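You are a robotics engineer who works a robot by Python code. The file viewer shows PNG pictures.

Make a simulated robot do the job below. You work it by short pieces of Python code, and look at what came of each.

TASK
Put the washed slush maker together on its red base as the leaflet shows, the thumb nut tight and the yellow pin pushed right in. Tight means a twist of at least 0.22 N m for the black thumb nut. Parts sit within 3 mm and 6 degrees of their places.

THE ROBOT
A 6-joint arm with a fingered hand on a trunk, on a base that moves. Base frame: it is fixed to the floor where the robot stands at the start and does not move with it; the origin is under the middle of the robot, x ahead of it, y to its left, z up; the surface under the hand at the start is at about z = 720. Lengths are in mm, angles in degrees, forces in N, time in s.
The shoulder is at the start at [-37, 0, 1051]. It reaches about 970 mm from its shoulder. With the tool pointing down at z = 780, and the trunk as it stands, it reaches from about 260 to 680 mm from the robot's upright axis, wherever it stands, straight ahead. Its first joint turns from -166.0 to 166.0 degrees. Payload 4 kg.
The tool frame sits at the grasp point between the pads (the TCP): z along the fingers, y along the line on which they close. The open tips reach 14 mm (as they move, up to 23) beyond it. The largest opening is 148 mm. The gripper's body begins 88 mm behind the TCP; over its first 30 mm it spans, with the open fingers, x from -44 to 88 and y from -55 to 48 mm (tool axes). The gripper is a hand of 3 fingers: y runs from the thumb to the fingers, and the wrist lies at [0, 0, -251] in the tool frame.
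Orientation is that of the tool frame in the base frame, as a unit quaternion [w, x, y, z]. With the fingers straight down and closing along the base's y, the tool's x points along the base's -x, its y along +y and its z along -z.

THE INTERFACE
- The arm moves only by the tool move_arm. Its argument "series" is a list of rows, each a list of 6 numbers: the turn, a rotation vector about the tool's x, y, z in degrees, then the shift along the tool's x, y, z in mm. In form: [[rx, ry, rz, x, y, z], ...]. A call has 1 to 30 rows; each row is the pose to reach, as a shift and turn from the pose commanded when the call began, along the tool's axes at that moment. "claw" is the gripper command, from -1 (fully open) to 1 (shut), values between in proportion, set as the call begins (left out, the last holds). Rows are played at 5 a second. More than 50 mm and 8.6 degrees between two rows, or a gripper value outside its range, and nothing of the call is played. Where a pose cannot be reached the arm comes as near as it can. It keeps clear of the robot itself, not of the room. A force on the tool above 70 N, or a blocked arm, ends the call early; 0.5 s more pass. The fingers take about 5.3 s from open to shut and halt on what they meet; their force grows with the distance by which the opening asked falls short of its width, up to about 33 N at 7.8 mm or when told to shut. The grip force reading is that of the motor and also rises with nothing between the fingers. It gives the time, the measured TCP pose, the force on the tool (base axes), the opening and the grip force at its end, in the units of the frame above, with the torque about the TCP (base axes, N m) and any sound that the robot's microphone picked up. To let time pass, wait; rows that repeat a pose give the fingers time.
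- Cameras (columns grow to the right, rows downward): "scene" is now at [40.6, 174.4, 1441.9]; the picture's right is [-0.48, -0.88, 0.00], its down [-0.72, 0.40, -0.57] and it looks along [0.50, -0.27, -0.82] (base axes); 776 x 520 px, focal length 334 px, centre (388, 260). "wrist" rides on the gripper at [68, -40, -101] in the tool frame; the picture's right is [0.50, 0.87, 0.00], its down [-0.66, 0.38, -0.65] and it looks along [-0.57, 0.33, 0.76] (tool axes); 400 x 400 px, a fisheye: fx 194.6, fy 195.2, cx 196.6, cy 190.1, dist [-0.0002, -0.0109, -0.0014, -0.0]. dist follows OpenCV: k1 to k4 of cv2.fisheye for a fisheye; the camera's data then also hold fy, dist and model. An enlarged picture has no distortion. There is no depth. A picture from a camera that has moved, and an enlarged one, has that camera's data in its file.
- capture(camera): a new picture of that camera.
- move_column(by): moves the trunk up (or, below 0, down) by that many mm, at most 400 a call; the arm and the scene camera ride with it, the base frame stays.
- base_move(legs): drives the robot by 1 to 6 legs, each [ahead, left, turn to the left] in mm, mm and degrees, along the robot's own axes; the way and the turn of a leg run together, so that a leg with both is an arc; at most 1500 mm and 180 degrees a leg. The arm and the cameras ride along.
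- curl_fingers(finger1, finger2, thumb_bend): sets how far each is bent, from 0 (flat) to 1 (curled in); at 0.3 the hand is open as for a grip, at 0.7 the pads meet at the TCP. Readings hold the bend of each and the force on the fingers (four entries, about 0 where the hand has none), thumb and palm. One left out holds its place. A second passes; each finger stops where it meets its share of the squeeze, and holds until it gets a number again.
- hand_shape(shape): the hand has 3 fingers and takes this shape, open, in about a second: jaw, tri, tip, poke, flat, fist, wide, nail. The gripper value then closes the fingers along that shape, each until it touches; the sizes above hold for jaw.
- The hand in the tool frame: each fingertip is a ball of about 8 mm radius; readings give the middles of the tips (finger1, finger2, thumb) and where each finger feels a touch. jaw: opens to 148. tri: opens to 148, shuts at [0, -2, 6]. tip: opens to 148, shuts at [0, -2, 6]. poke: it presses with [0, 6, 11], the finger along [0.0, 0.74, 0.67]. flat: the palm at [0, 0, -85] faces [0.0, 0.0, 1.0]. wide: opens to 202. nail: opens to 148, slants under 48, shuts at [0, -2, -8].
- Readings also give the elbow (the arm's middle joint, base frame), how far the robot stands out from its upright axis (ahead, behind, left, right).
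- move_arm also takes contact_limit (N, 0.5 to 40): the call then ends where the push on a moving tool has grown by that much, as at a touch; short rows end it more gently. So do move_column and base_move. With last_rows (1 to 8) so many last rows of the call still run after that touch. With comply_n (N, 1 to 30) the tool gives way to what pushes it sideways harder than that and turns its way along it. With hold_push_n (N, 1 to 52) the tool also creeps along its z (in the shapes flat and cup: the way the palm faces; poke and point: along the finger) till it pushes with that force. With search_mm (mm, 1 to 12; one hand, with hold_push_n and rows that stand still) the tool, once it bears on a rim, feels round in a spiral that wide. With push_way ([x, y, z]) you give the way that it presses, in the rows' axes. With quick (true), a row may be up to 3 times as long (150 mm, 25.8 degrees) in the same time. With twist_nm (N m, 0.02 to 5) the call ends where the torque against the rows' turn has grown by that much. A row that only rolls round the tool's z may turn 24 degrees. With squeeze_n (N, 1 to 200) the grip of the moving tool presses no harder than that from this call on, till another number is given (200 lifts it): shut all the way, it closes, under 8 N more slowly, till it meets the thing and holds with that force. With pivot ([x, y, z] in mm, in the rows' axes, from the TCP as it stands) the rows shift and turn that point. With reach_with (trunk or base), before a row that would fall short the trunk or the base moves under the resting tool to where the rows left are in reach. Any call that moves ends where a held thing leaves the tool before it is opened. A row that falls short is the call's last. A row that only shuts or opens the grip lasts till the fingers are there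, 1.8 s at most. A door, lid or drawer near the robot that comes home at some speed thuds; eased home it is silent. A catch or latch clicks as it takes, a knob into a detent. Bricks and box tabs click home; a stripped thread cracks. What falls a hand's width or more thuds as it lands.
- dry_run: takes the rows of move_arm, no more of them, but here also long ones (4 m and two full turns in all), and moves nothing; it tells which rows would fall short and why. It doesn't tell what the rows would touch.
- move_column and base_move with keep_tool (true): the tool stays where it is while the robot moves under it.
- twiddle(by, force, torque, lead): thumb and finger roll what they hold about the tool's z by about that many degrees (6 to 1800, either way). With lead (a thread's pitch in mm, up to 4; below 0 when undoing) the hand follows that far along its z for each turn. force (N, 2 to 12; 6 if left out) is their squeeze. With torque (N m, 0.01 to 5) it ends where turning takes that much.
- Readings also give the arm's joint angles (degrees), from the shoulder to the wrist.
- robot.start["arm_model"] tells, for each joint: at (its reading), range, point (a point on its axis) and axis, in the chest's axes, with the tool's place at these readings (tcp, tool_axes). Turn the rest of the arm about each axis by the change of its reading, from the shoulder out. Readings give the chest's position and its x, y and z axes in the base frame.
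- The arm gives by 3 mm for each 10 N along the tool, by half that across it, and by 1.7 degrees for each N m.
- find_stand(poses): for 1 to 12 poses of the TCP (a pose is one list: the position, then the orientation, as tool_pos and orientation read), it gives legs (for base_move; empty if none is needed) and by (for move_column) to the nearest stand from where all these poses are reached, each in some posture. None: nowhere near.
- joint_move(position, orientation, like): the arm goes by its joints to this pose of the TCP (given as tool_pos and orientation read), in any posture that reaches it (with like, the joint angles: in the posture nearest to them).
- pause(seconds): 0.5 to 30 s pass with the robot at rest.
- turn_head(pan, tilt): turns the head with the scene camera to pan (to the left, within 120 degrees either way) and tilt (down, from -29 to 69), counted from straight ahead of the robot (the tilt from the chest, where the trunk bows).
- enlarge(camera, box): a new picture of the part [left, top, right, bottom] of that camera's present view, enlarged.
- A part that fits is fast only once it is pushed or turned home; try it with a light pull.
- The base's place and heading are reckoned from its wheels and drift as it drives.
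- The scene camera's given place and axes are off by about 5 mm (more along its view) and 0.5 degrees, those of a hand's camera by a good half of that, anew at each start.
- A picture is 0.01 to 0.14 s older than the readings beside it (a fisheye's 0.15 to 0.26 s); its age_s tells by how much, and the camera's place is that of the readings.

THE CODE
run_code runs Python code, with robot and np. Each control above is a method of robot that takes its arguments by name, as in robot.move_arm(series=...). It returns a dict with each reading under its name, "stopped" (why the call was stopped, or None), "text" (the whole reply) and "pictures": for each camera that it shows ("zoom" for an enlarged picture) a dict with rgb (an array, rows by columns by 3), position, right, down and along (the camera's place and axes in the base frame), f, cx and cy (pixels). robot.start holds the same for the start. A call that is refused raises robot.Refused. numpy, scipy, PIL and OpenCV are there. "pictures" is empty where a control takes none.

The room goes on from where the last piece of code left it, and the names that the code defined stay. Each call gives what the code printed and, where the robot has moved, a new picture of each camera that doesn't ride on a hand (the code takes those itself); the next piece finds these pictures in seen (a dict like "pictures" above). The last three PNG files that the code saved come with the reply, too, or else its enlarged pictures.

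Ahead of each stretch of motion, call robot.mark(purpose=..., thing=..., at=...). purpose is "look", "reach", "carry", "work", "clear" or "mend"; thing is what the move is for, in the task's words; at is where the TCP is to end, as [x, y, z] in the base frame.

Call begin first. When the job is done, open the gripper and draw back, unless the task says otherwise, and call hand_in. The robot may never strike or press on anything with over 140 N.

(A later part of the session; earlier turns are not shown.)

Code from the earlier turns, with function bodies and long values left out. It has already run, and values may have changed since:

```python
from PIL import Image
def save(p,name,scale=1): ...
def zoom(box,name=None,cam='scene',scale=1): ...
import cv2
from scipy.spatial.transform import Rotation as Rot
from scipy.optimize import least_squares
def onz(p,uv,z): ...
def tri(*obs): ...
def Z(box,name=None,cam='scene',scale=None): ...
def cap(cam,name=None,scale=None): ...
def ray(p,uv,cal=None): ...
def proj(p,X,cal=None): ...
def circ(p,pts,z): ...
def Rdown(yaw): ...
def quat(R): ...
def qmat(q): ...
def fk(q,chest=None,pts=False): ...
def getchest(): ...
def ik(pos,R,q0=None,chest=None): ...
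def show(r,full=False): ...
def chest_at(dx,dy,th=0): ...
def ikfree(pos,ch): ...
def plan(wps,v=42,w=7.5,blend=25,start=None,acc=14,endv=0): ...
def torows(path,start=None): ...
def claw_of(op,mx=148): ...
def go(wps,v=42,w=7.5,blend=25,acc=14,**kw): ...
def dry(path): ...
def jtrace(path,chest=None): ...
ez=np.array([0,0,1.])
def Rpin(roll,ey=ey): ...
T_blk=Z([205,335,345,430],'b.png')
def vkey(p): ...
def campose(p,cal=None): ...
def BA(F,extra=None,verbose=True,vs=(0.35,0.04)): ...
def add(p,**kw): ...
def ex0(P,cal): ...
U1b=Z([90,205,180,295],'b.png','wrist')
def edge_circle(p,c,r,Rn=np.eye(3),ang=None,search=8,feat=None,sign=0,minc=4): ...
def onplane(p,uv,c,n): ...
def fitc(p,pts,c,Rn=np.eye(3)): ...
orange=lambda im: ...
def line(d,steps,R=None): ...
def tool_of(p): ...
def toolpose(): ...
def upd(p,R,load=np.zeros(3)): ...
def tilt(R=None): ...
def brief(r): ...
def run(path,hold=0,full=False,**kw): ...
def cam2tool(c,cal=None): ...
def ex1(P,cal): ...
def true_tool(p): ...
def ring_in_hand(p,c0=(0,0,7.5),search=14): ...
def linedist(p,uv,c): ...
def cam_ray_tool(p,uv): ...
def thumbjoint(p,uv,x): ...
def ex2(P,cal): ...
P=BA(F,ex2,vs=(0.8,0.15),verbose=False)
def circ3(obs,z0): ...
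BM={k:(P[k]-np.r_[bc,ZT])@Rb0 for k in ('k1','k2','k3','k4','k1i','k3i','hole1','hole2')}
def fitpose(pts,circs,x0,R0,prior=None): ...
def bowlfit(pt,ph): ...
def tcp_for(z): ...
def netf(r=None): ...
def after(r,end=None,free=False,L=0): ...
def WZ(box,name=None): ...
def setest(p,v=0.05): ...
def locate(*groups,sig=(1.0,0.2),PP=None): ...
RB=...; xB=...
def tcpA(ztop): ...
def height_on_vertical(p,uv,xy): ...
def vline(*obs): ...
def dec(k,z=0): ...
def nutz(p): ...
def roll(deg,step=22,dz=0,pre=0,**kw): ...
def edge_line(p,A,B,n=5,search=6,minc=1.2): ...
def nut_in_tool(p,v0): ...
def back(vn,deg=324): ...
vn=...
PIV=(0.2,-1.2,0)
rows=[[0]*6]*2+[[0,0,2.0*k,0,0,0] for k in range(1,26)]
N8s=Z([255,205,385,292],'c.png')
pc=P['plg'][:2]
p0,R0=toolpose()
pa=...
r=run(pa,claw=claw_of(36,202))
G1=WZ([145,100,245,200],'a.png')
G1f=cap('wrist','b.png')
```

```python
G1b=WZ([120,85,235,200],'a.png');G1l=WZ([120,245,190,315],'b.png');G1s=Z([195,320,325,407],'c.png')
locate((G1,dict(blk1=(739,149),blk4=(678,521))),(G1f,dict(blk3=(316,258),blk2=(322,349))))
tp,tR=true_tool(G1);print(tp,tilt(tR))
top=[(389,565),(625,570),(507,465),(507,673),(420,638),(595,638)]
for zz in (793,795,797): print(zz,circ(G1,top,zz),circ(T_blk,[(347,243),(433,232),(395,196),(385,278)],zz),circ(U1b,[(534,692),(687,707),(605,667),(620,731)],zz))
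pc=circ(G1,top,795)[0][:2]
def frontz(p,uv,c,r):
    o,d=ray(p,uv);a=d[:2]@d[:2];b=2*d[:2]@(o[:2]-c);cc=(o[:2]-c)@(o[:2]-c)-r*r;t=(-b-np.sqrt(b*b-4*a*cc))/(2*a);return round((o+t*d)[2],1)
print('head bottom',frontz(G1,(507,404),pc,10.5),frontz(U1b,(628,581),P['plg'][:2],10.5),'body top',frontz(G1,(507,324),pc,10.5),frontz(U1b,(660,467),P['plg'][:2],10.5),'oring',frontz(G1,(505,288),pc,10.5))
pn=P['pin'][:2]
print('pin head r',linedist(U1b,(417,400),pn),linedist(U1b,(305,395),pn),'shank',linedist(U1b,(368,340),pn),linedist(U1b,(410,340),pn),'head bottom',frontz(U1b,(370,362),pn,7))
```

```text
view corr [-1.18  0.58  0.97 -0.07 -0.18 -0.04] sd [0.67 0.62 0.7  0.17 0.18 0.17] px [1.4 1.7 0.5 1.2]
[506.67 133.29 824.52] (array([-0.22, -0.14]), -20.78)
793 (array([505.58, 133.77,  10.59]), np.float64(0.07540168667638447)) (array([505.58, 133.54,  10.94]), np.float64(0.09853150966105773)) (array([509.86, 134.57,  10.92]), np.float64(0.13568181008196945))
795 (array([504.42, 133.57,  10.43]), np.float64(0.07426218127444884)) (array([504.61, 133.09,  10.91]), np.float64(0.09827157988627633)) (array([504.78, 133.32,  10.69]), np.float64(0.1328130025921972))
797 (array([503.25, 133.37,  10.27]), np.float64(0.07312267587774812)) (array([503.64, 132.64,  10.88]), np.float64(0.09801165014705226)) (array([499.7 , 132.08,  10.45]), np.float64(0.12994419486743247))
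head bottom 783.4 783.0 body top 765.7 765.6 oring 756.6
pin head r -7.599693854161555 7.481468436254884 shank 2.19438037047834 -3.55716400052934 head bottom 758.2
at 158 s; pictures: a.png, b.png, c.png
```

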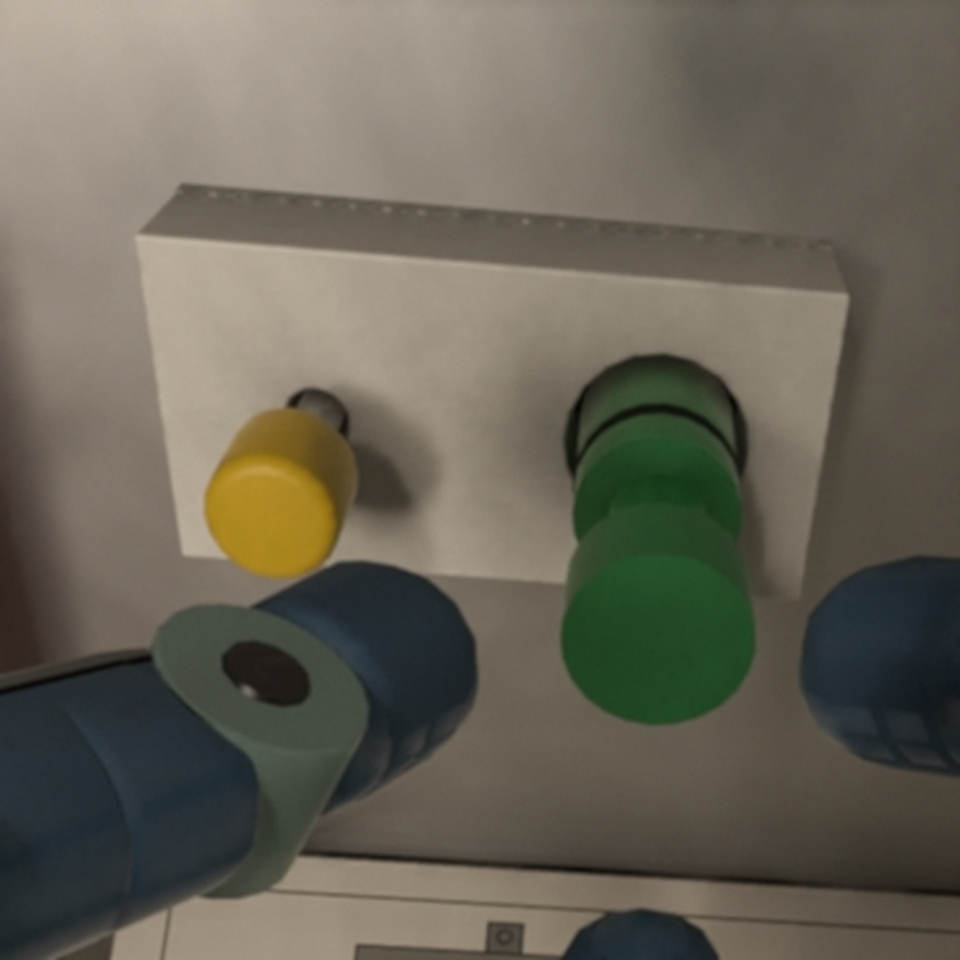

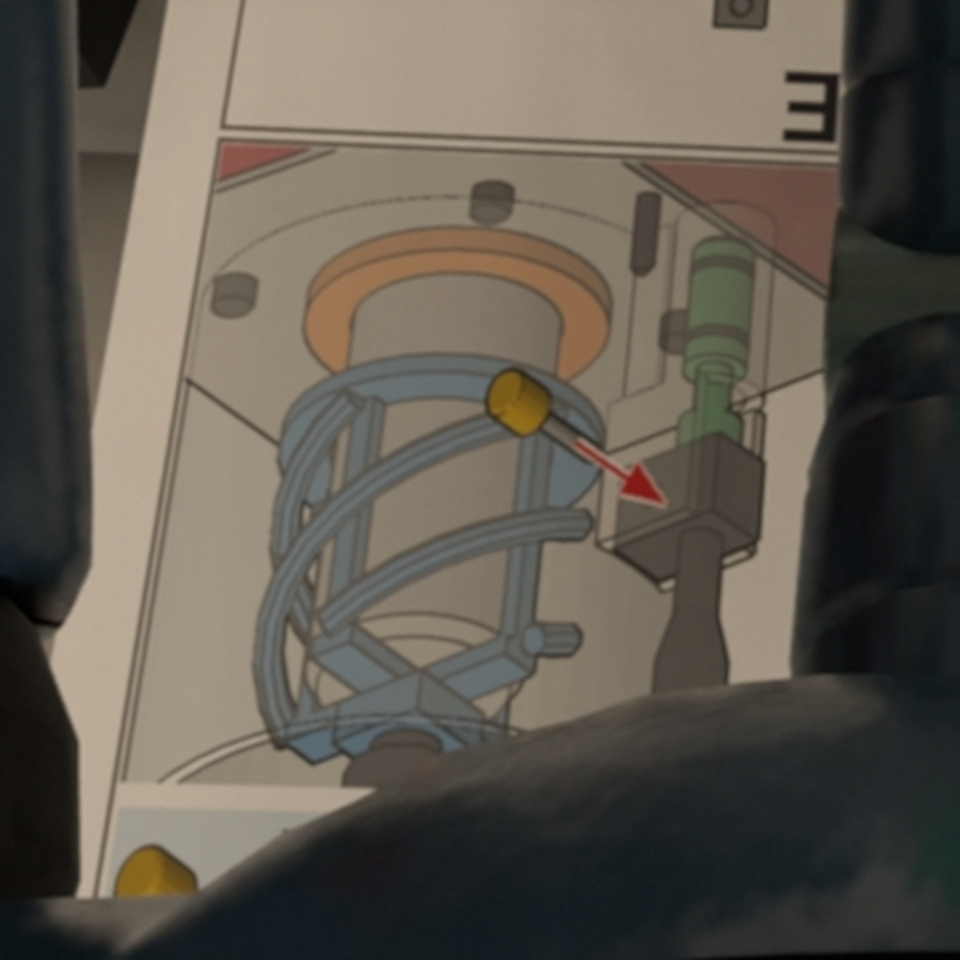

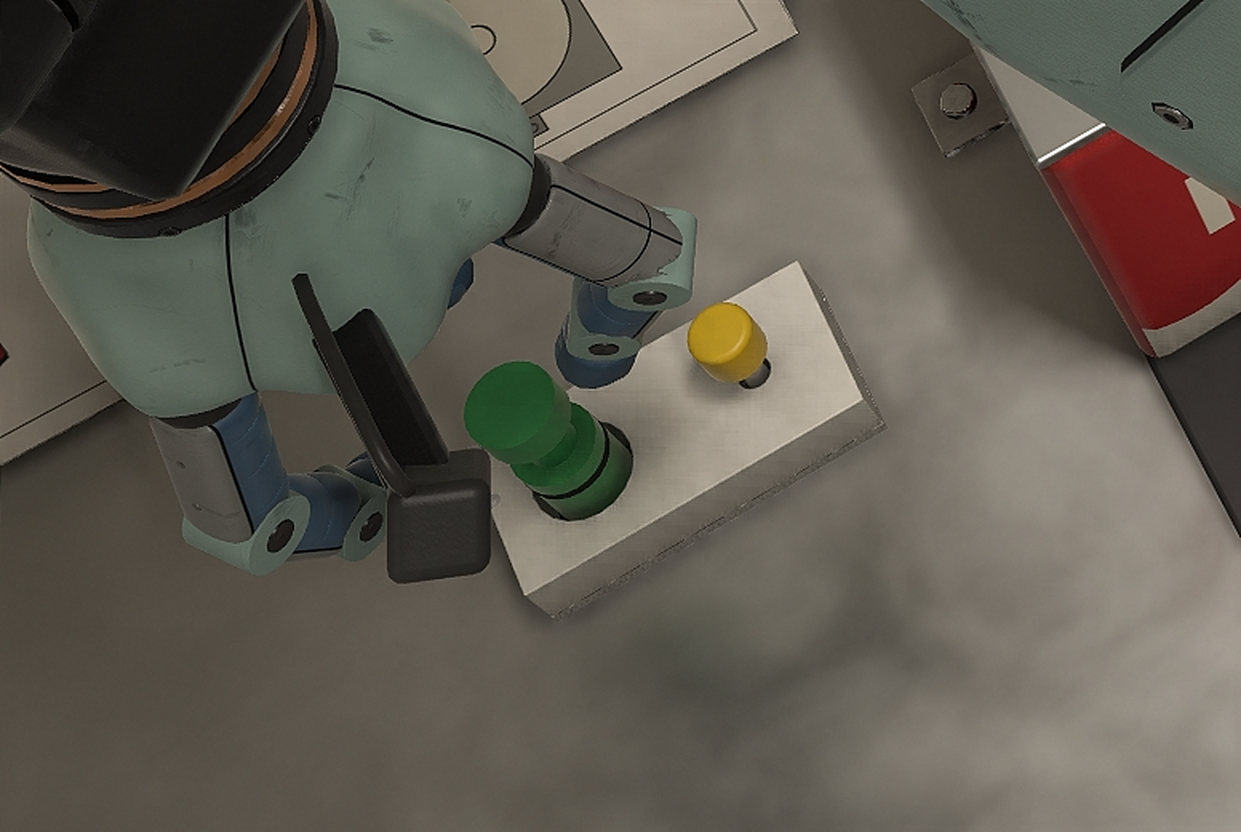

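```python
setest(G1);p0,R0=toolpose();Rg=Rdown(-20)
r=run(line(np.array([504.6,133.5,795.3])-Rg@[0,-.4,0]-p0,[8,9,6,4,2],Rg),claw=claw_of(31,202))
G2=WZ([145,100,245,200],'b.png')
green=lambda im:im[...,1]-.5*(im[...,0]+im[...,2])
def topfit(p,c0,R_,feat,ang,search=8):
    tp,tR=true_tool(p);v=np.array(c0,float)
    for s_ in (search,4):
        pts=edge_circle(p,tp+tR@v,R_,tR,ang=ang,search=s_,feat=feat,minc=1)
        s=least_squares(lambda v:[np.linalg.norm(onplane(p,uv,tp+tR@v,tR[:,2])-tp-tR@v)-R_ for uv in pts],v,loss='cauchy',f_scale=.1);v=s.x
    print('top in tool',v,len(pts),np.median(abs(s.fun)).round(2));return v
r=run([toolpose()]*2,claw=1,squeeze_n=8)
G3=WZ([145,105,245,205],'a.png')
```

```text
time: 159.4 | tool_pos: [505.8, 134.6, 793.8] | orientation: [0.0, 0.17, 0.985, 0.001] | force: [-0.1, -1.8, 0.1] | torque: [0.0, 0.01, 0.01] | opening: 29.9 | grip_force: 0.1 | finger forces: [0.0, 0.1, 0.0, 0.0, 0.1, 0.0] | fingertips: [[19.7, 11.5, 5.4], [-20.7, 12.1, 5.5], [0.4, -24.0, 6.6]] | joint angles: [-39.7, 53.0, 0.0, 93.7, -7.2, 29.1, -24.3] | joints allow a turn about the tool's z of: [190.0, -140.0] | chest position: [66.7, -212.5, 1158.1]
  est [504.86 133.96 795.13] tilt,yaw [0.   0.01] -19.96
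  cam says [505.65 136.12 793.76] est [504.94 134.18 794.99]
time: 160.8 | tool_pos: [505.8, 134.5, 793.8] | orientation: [0.0, 0.17, 0.985, 0.001] | force: [-0.6, 0.4, 0.2] | mean force: [0.0, 0.19, 0.28] | torque: [0.01, -0.02, 0.0] | opening: 17.1 | grip_force: 7.5 | finger forces: [7.7, 7.7, 0.0, 0.1, 7.4, 0.1] | fingertips: [[14.6, 7.8, 4.5], [-14.4, 8.0, 5.8], [0.4, -15.2, 6.4]] | touch: [[9.8, 4.8, 5.5], [-8.8, 5.5, 5.7], [-0.7, -8.8, 6.1]] | joint angles: [-39.7, 53.0, 0.0, 93.7, -7.2, 29.1, -24.3] | joints allow a turn about the tool's z of: [190.0, -140.0] | chest position: [66.7, -212.5, 1158.1]
  est [505.04 134.22 794.85] tilt,yaw [0.02 0.04] -19.91
at 161 s; pictures: scene, b.png, a.png
```

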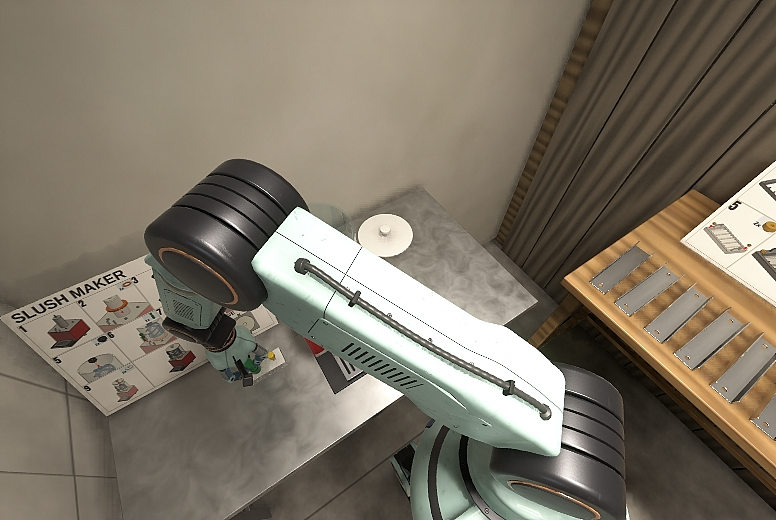

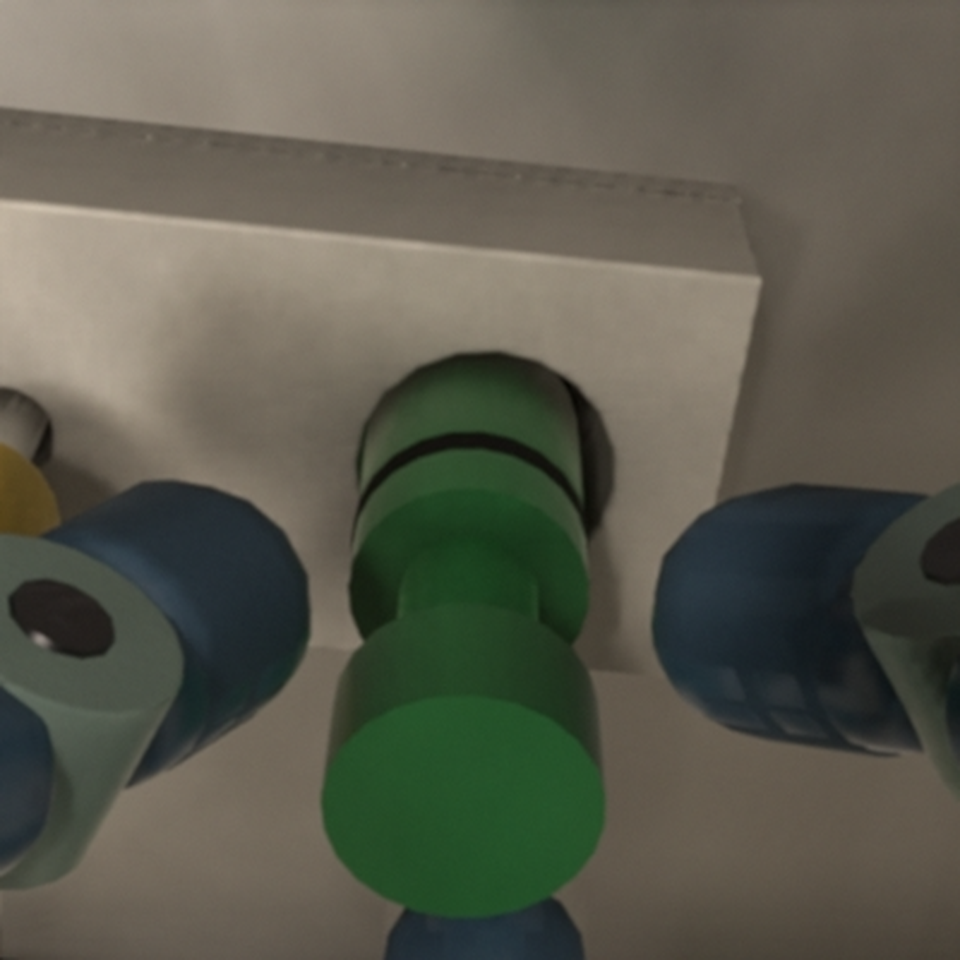

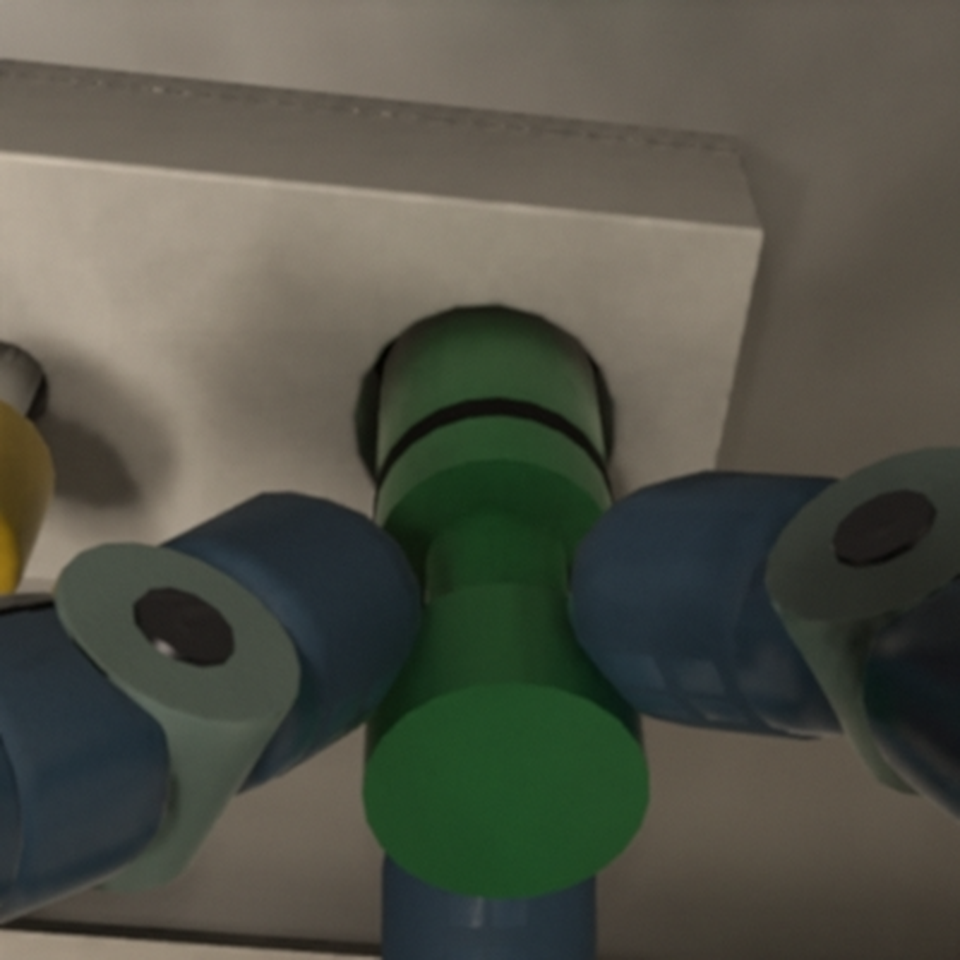

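```python
bore=xB+RB@BM['bore'];print(bore)
uB=RB[:,0].copy();uB[2]=0;uB/=np.linalg.norm(uB);vB=np.cross(ez,uB)
Rf=Rdown(34.3);p0,R0=toolpose()
robot.mark(purpose='carry',thing='green plunger',at=[*bore[:2],999])
pa=plan([(p0+[0,0,55],None),([455,20,1060],Rdown(20)),(np.r_[bore[:2],1085]+12*uB,Rf),(np.r_[bore[:2],1062],None)],v=36,blend=9,acc=9)
print(np.array([p for p,R in pa]).round(0)[[0,1,2,3,-5,-4,-3,-2,-1]])
r=run(pa)
G4=WZ([145,95,255,205],'a.png');G4w=WZ([60,40,260,200],'b.png');G4s=Z([275,245,405,332],'c.png')
```

```text
[ 462.57 -107.09  937.15]
[[ 505.  134.  803.]
 [ 505.  134.  820.]
 [ 505.  133.  845.]
 [ 499.  120.  875.]
 [ 452.  -65. 1077.]
 [ 451.  -90. 1081.]
 [ 454. -106. 1079.]
 [ 460. -107. 1068.]
 [ 463. -107. 1062.]]
time: 164.7 | tool_pos: [462.7, -106.1, 1062.1] | orientation: [0.002, -0.296, 0.955, 0.0] | force: [-0.1, 0.2, -0.9] | torque: [-0.04, 0.0, 0.02] | opening: 17.1 | grip_force: 8.0 | finger forces: [6.7, 7.5, 0.0, 0.0, 7.6, 0.1] | fingertips: [[14.6, 7.8, 4.5], [-14.6, 7.9, 5.7], [0.4, -15.2, 6.4]] | touch: [[9.7, 4.7, 5.2], [-8.7, 6.1, 5.9], [-0.5, -9.0, 5.8]] | joint angles: [-16.7, 4.6, 0.0, 122.8, -2.0, 47.2, -106.3] | joints allow a turn about the tool's z of: [280.0, -60.0] | chest position: [66.6, -212.6, 1158.1]
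  est [ 462.63 -106.67 1062.04] tilt,yaw [0.05 0.02] 34.33
  cam says [ 463.59 -106.89 1062.98] est [ 462.92 -106.73 1062.32]
at 165 s; pictures: scene, a.png, b.png, c.png
```

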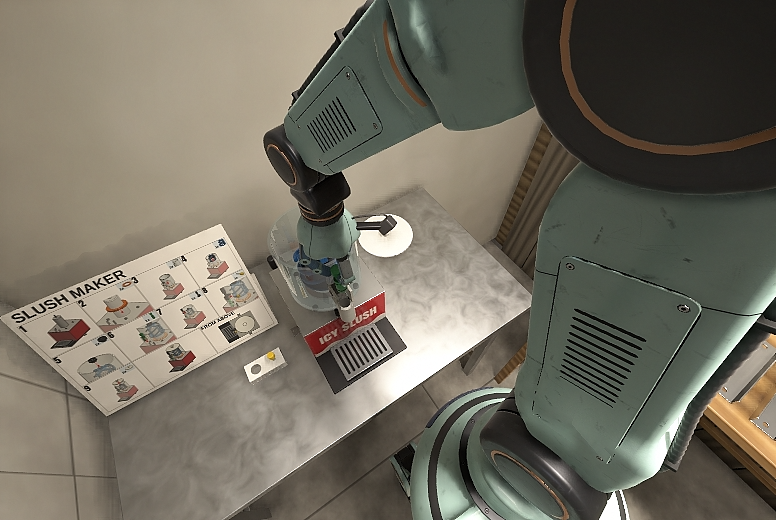

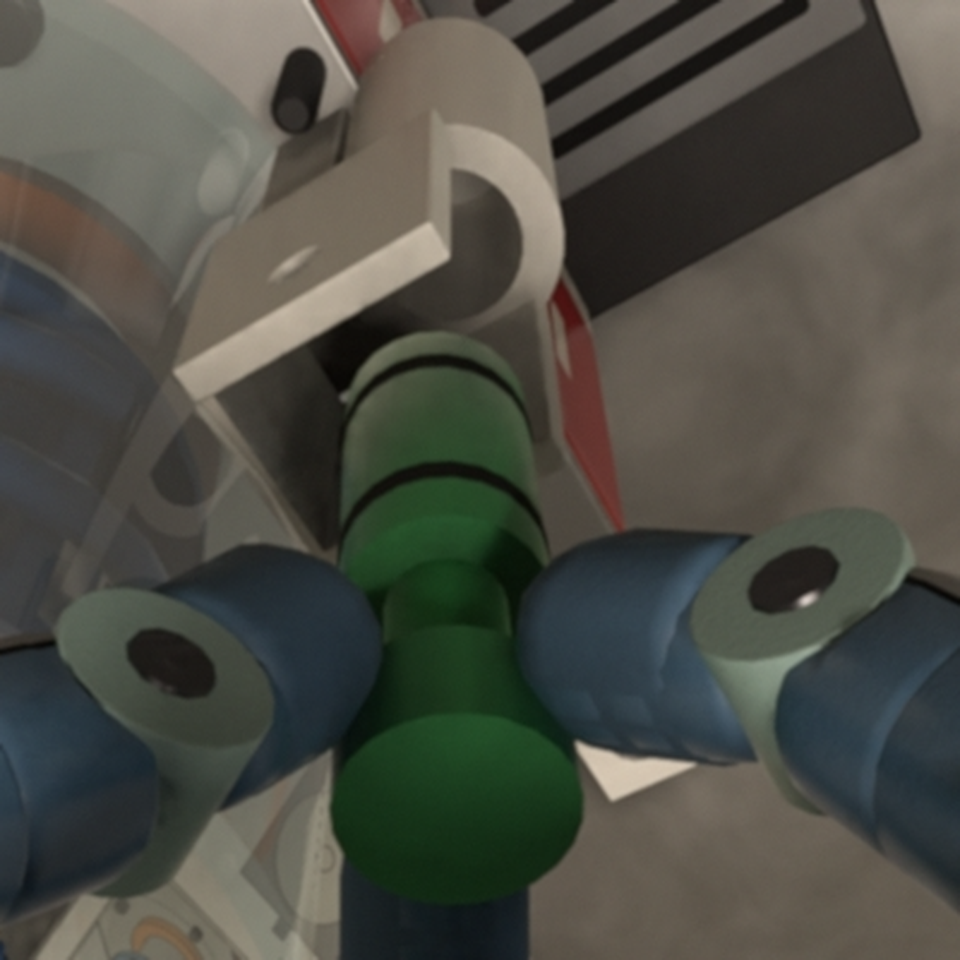

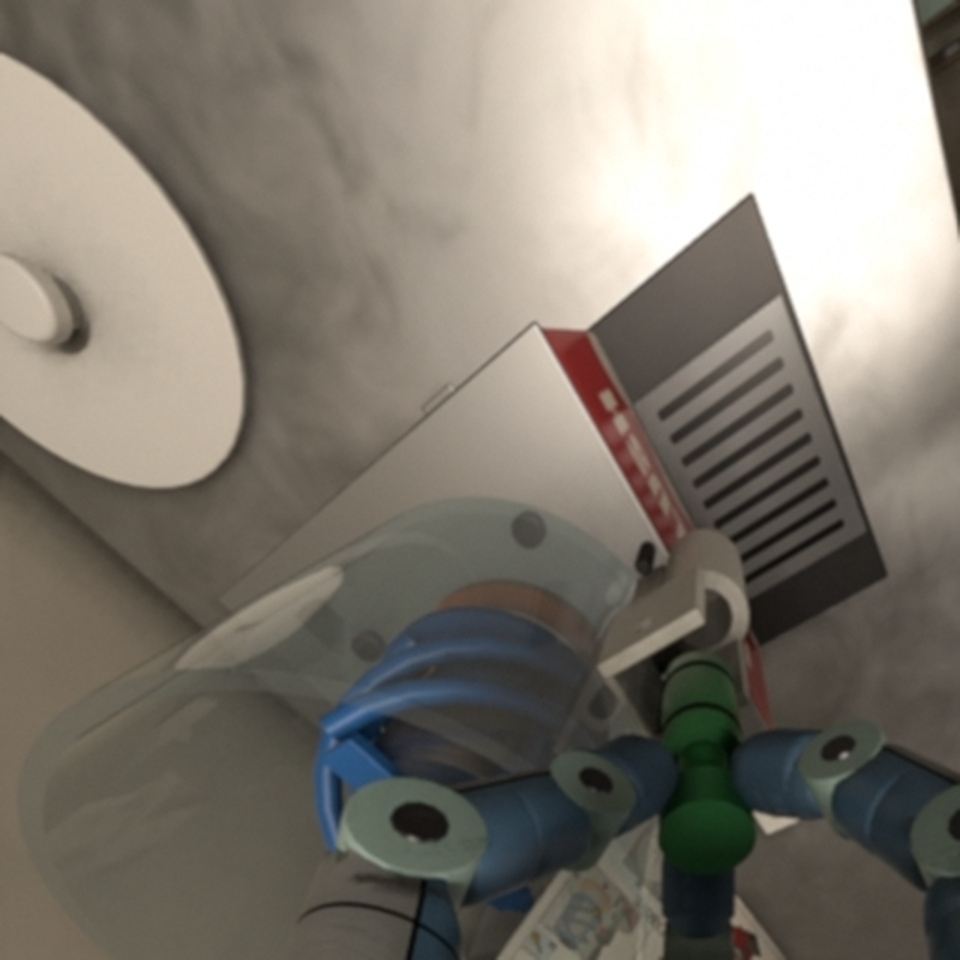

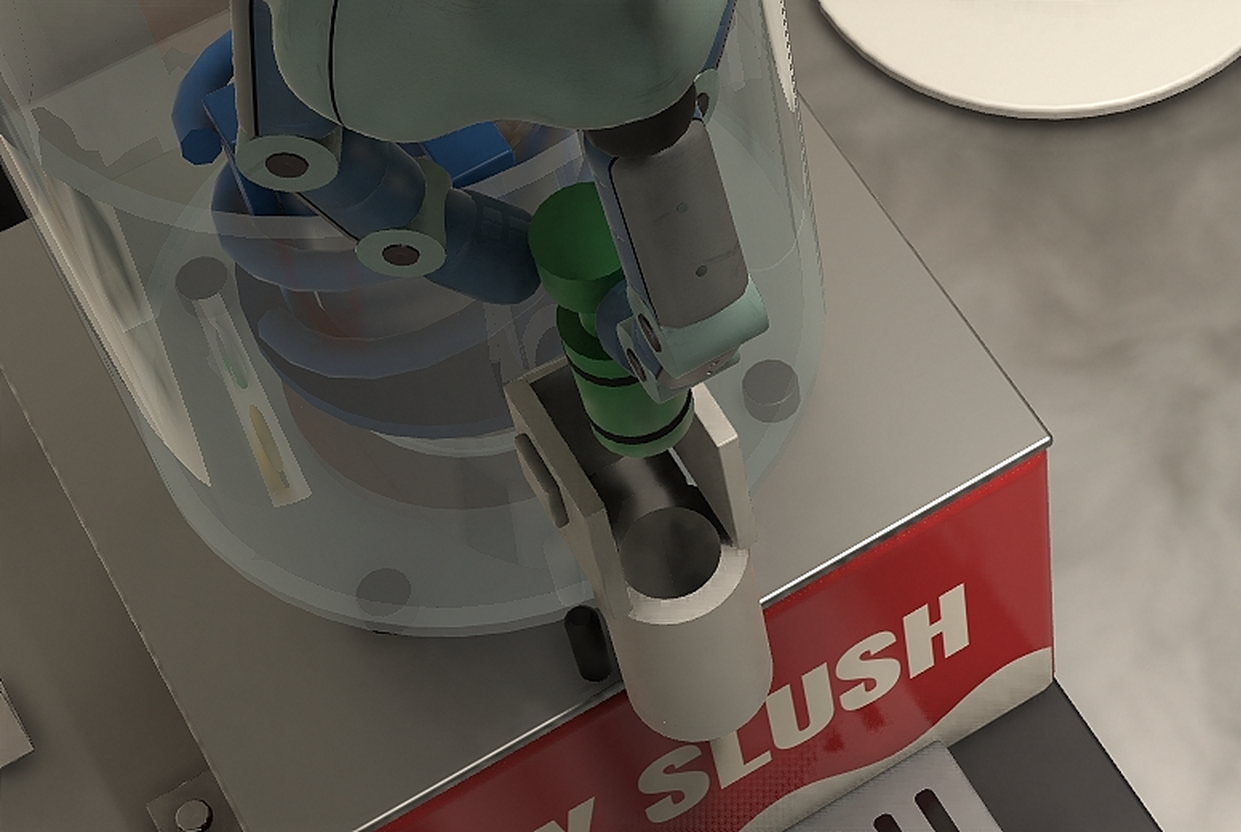

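```python
for k in BM: P['B'+k]=xB+RB@BM[k]
locate((G4,dict(Bk1=(430,221),Bk1i=(450,256),Bk2=(173,372),postR=(292,113),tray=(920,137))),(G4w,dict(cFR=(535,321),padFR=(527,532),cBR=(221,600))))
locate((G4s,dict(Bk1=(737,437),Bk1i=(719,447),Bk3=(587,520),Bk4=(504,388),cFR=(1053,438),padFR=(769,383),postL=(581,616),Bbore=(671,553))))
tp,tR=true_tool(G4);print(tp,tilt(tR))
print('bore in wrist',circ(G4,[(455,169),(523,243),(500,187),(500,301),(455,319)],bore[2]),circ(G4s,[(620,555),(722,550),(672,507),(670,599)],bore[2]))
def cylfit(circs,sils,x0,a0,extra=0):
    """axis through x (top centre), direction a (toward the far end). circs:(pic,uvs,depth or index,R); sils:(pic,uv,R)"""
    a0=np.array(a0,float);b1=np.cross(a0,[1,.3,.2]);b1/=np.linalg.norm(b1);b2=np.cross(a0,b1)
    free=sorted({c[2] for c in circs if isinstance(c[2],tuple)})
    def mk(v): a=a0+np.radians(v[3])*b1+np.radians(v[4])*b2;return v[:3],a/np.linalg.norm(a)
    def f(v):
        x,a=mk(v);r=[]
        for p,uvs,dp,R_ in circs:
            if isinstance(dp,tuple): dp=v[5+free.index(dp)]
            c=x+a*dp;r+=[np.linalg.norm(onplane(p,uv,c,a)-c)-R_ for uv in uvs]
        for p,uv,R_ in sils:
            o,d=ray(p,uv);n=np.cross(d,a);n/=np.linalg.norm(n);r.append(abs((o-x)@n)-R_)
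        return r
    s=least_squares(f,np.r_[x0,0,0,[k[1] for k in free]],loss='soft_l1',f_scale=.15)
    print('res',s.fun.round(2),'free',s.x[5:]);return mk(s.x)
Lp=('L',71)
x,a=cylfit([(G4,[(331,805),(583,805),(457,714),(457,904)],0,10.5),(G4s,[(529,235),(585,182),(580,280),(545,268)],0,10.5),(G4,[(437,332),(390,343),(485,345)],Lp,10.4),(G4s,[(640,457),(610,449),(675,447)],Lp,10.4),(G4,[(443,515)],29.4,10.5),(G4,[(441,469)],38.5,10.7)],
 [(G4,(341,480),10.5),(G4,(534,470),10.5),(G4s,(584,400),10.5),(G4s,(562,338),10.5),(G4s,(691,400),10.5)],tp,[0,0,-1])
print('top',x,'tilt',np.degrees(a[:2]),'bottom',x+71*a,'off',(x+71*a-bore)[:2]);xg,ag=(x-tp)@tR,a@tR;print(xg,ag)
```

```text
view corr [ 1.04 -1.31  0.71  0.02  0.07  0.1 ] sd [0.3  0.34 0.57 0.08 0.07 0.09] px [0.9 0.2 0.3 0.7 0.5 2.6 0.3 1.3]
view corr [-0.34 -0.1  -0.25 -0.01 -0.02  0.05] sd [0.86 0.83 0.94 0.07 0.07 0.14] px [1.9 0.5 1.4 1.3 1.  2.3 1.  1.1]
[ 462.27 -106.89 1061.55] (array([-0.06,  0.23]), 34.29)
bore in wrist (array([ 462.37, -106.98,   10.97]), np.float64(0.17930534224502637)) (array([ 462.73, -107.36,   11.05]), np.float64(0.05743815764361493))
res [-0.04 -0.16 -0.18  0.02 -0.04 -0.12  0.04 -0.03 -0.11 -0.04  0.02 -0.02 -0.05  0.49  0.29 -0.17  0.13 -0.   -0.22 -0.08 -0.65] free [70.3]
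top [ 461.93 -106.34 1066.28] tilt [ 1.22 -2.03] bottom [ 463.44 -108.85  995.35] off [ 0.87 -1.76]
[-0.04  0.66 -4.73] [ 0.   -0.05  1.  ]
at 165 s; pictures: none, as the robot has not moved
```

```python
def basis(a):
    b1=np.cross(a,[1,.3,.2]);b1/=np.linalg.norm(b1);return np.stack([b1,np.cross(a,b1),a],1)
def arc_pts(p,c,a,R_,a0,a1,search=4,step=8,**kw):
    """angles counted from the side that faces the camera"""
    o,_=campose(p);e1=(o-c)-((o-c)@a)*a;e1/=np.linalg.norm(e1);Rn=np.stack([e1,np.cross(a,e1),a],1)
    return edge_circle(p,c,R_,Rn,ang=np.arange(a0,a1+.1,step),search=search,**kw)
def sil_pts(p,x,a,R_,d0,d1,side,n=6,search=4,**kw):
    o,_=campose(p);e1=(o-x)-((o-x)@a)*a;D=np.linalg.norm(e1);e1/=D;e2=np.cross(a,e1);off=R_*(R_/D*e1+side*np.sqrt(1-(R_/D)**2)*e2)
    return edge_line(p,x+a*d0+off,x+a*d1+off,n=n,search=search,**kw)
def overlay(p,pts,name,box=None,k=1):
    im=cv2.resize(p['rgb'],None,fx=p['s']*k,fy=p['s']*k,interpolation=cv2.INTER_CUBIC).copy()
    for uv in pts: cv2.circle(im,(int(round((uv[0]*k-.5)*16)),int(round((uv[1]*k-.5)*16))),24,(255,0,255),-1,cv2.LINE_AA,4)
    if box: im=im[int(box[1]*k):int(box[3]*k),int(box[0]*k):int(box[2]*k)]
    Image.fromarray(im).save(name)
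G4z=WZ([160,125,238,203])
def plungerfit(W,S,x,a,Rp=10.5,names=('a.png','b.png'),low=True):
  for it in range(2):
    circs=[(W,arc_pts(W,x,a,Rp,-180,172,minc=1,feat=green),0,Rp),(W,arc_pts(W,x+29.4*a,a,Rp,-50,50,minc=1,feat=lambda im:im[...,0]),('b',29.4),Rp)]
    if low: circs+=[(W,arc_pts(W,x+70.3*a,a,Rp,-55,55,minc=1,feat=green),Lp,Rp)]
    sils=[(W,uv,Rp) for sd in (1,-1) for uv in sil_pts(W,x,a,Rp,38,64,sd)]
    if S is not None:
        circs+=[(S,arc_pts(S,x,a,Rp,10,150,minc=1,search=3,feat=green),0,Rp)]
        if low: circs+=[(S,arc_pts(S,x+70.3*a,a,Rp,-60,60,minc=1,search=3,feat=green,sign=-1),Lp,Rp)]
        sils+=[(S,uv,Rp) for uv in sil_pts(S,x,a,Rp,30,64,1,n=8,search=3)]
    x,a=cylfit(circs,sils,x,a)
  for p,nm in zip((W,S),names):
    if p is not None: overlay(p,[uv for c in circs if c[0] is p for uv in c[1]]+[s[1] for s in sils if s[0] is p],nm,None if p is W else (450,150,800,650),1 if p is W else 2)
  print('top',x,'tilt',np.degrees(a[:2]),'bottom',x+70.5*a,'off',(x+70.5*a-bore)[:2]);return x,a
x,a=plungerfit(G4z,G4s,x,a);print((x-tp)@tR)
```

```text
res [ 0.05  0.1   0.05  0.1   0.14  0.09  0.04  0.08 -0.   -0.11 -0.03 -0.06  0.   -0.09  0.05  0.05  0.09  0.03  0.04 -0.03  0.01 -0.06  0.02 -0.02 -0.09 -0.01
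 -0.08 -0.01  0.03 -0.01 -0.01  0.02 -0.02 -0.03 -0.13 -0.11 -0.09 -0.1  -0.07 -0.11 -0.08  0.01  0.1   0.05  0.1   0.01  0.07 -0.28 -0.42  0.06  0.09  0.05
  0.01 -0.02  0.04 -0.02  0.08 -0.01  0.05 -0.04  0.05 -0.14 -0.   -0.2   0.16 -0.13 -0.05 -0.02  0.05  0.08  0.19 -0.02  0.2   0.18  0.2  -0.02 -0.09 -0.08
 -0.06 -0.12 -0.18 -0.16 -0.14 -0.2  -0.    0.08 -0.18 -0.02 -0.03  0.05  0.04  0.03  0.11  0.09 -0.01 -0.02 -0.03 -0.05  0.03 -0.07  0.06 -0.36  0.13  0.13
 -0.49  0.1   0.1   0.11  0.07 -0.87  0.34  0.19 -0.34  0.05 -0.02 -0.02] free [70.02 29.83]
res [ 0.05  0.1   0.05  0.1   0.14  0.09  0.05  0.08  0.   -0.1  -0.03 -0.06  0.   -0.09  0.04  0.04  0.08  0.01  0.04 -0.03  0.01 -0.03  0.01  0.01 -0.07 -0.03
 -0.07  0.01  0.    0.    0.    0.03 -0.04 -0.04 -0.14 -0.11 -0.08 -0.12 -0.09 -0.13 -0.05 -0.    0.09  0.1   0.1   0.02  0.07 -0.31 -0.42  0.06  0.09  0.01
  0.02 -0.01  0.05 -0.01  0.12 -0.05  0.06 -0.07  0.02 -0.11  0.03 -0.16  0.16 -0.13 -0.04  0.04  0.07  0.05  0.17 -0.    0.16  0.15  0.21 -0.   -0.15 -0.07
 -0.07 -0.15 -0.15 -0.16 -0.16 -0.16  0.05  0.07 -0.17  0.02 -0.05  0.05  0.06 -0.03  0.07  0.07 -0.02 -0.02 -0.03 -0.04  0.03 -0.06  0.06 -0.35  0.1   0.11
 -0.48  0.1   0.1   0.1   0.06  0.39  0.17 -0.36  0.02 -0.05  0.02] free [69.96 29.8 ]
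top [ 462.01 -106.19 1066.13] tilt [ 1.09 -2.1 ] bottom [ 463.36 -108.78  995.69] off [ 0.79 -1.69]
[-0.19  0.74 -4.57]
at 165 s; pictures: a.png, b.png
```

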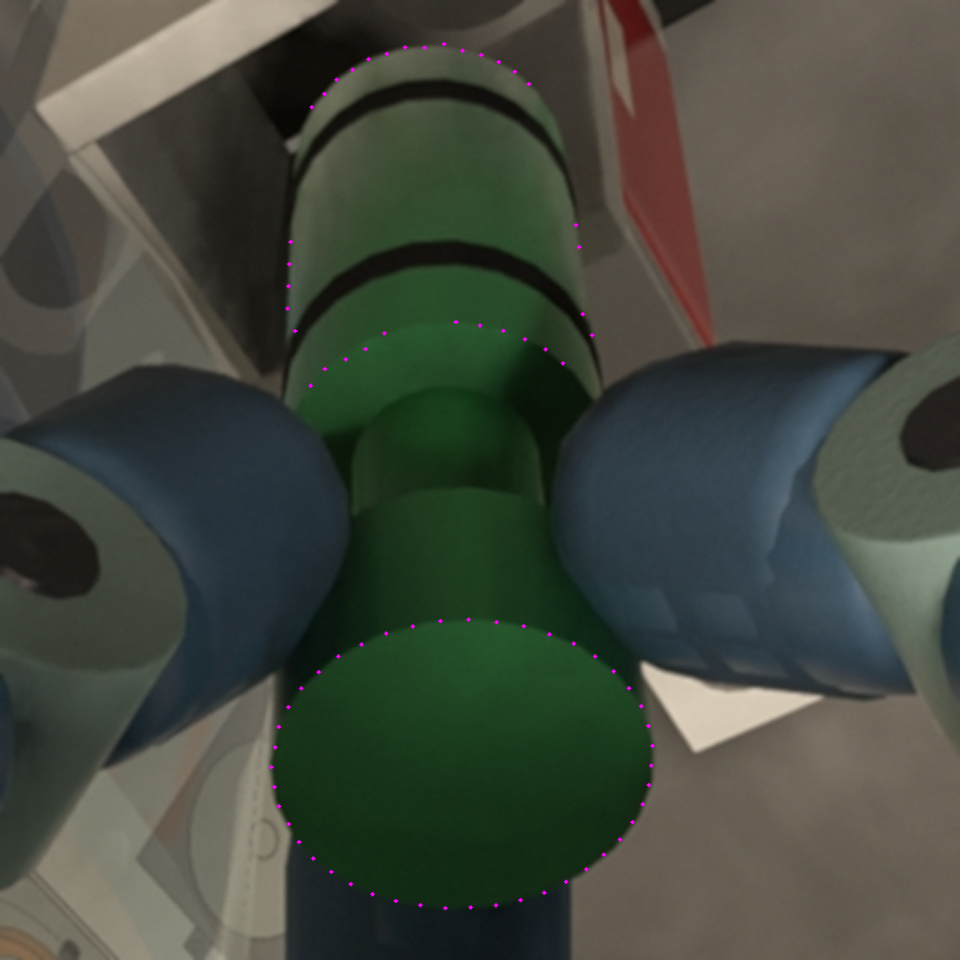

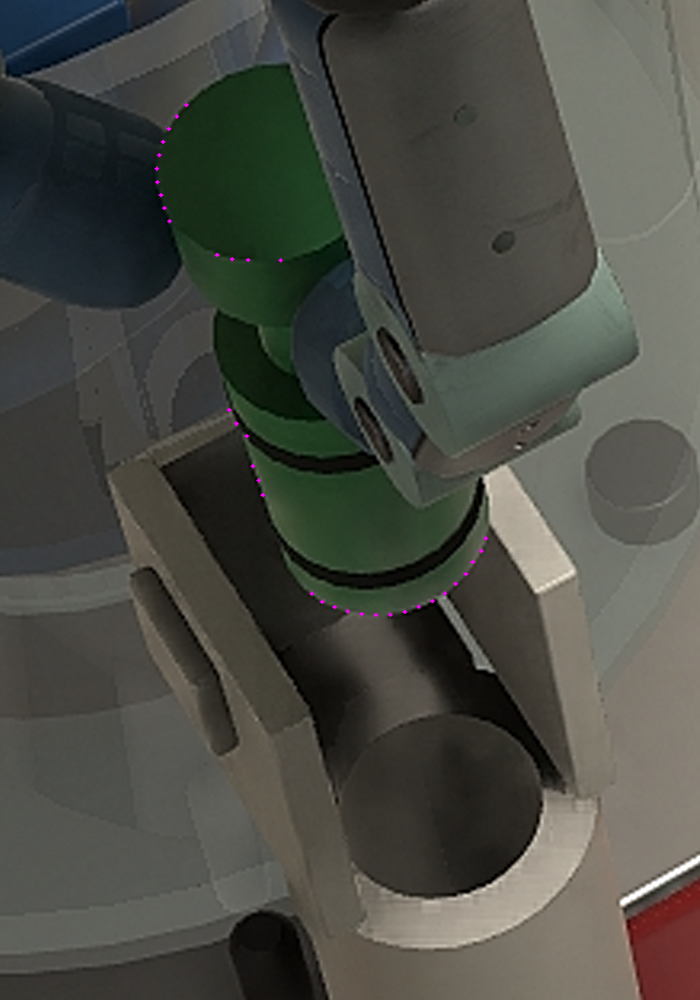

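```python
xg,ag=(x-tp)@tR,a@tR
def align(a,b):
    c=np.cross(a,b);return Rot.from_rotvec(c/np.linalg.norm(c)*np.arctan2(np.linalg.norm(c),a@b)).as_matrix()
Rt=Rot.from_euler('z',1,degrees=True).as_matrix()@align(a,-ez)@tR
setest(G4);p0,R0=toolpose()
def tcpG(zb): return np.r_[bore[:2],zb+70]-Rt@xg
path=line(tcpG(988)-p0,[3,4],Rt)+[(tcpG(z),Rt) for z in (982,975,968,961,954,949,945,943)]
r=run(path,contact_limit=3)
G5=WZ([145,95,255,205],'a.png');G5w=WZ([60,40,260,200],'b.png');G5s=Z([275,245,405,332],'c.png');G5z=WZ([160,125,238,203])
```

```text
time: 167.4 | tool_pos: [461.8, -108.5, 1007.5] | orientation: [-0.002, -0.303, 0.953, 0.021] | force: [1.2, -0.3, -0.8] | torque: [0.0, 0.03, -0.02] | opening: 15.8 | grip_force: 8.3 | finger forces: [7.0, 7.6, 0.1, 0.1, 6.7, 0.0] | fingertips: [[14.6, 7.8, 4.5], [-13.5, 8.2, 5.7], [0.4, -15.2, 6.4]] | touch: [[9.3, 5.3, 4.7], [-8.6, 5.9, 6.0], [0.6, -9.0, 7.0]] | joint angles: [-14.7, 10.6, 0.0, 126.0, 1.5, 38.5, -111.7] | joints allow a turn about the tool's z of: [280.0, -60.0] | chest position: [66.7, -212.5, 1158.1]
  est [ 462.61 -107.74 1008.27] tilt,yaw [-1.17  2.3 ] 35.29
  cam says [ 462.16 -109.11 1006.74] est [ 462.55 -107.91 1008.07]
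at 167 s; pictures: scene, a.png, b.png, c.png
```

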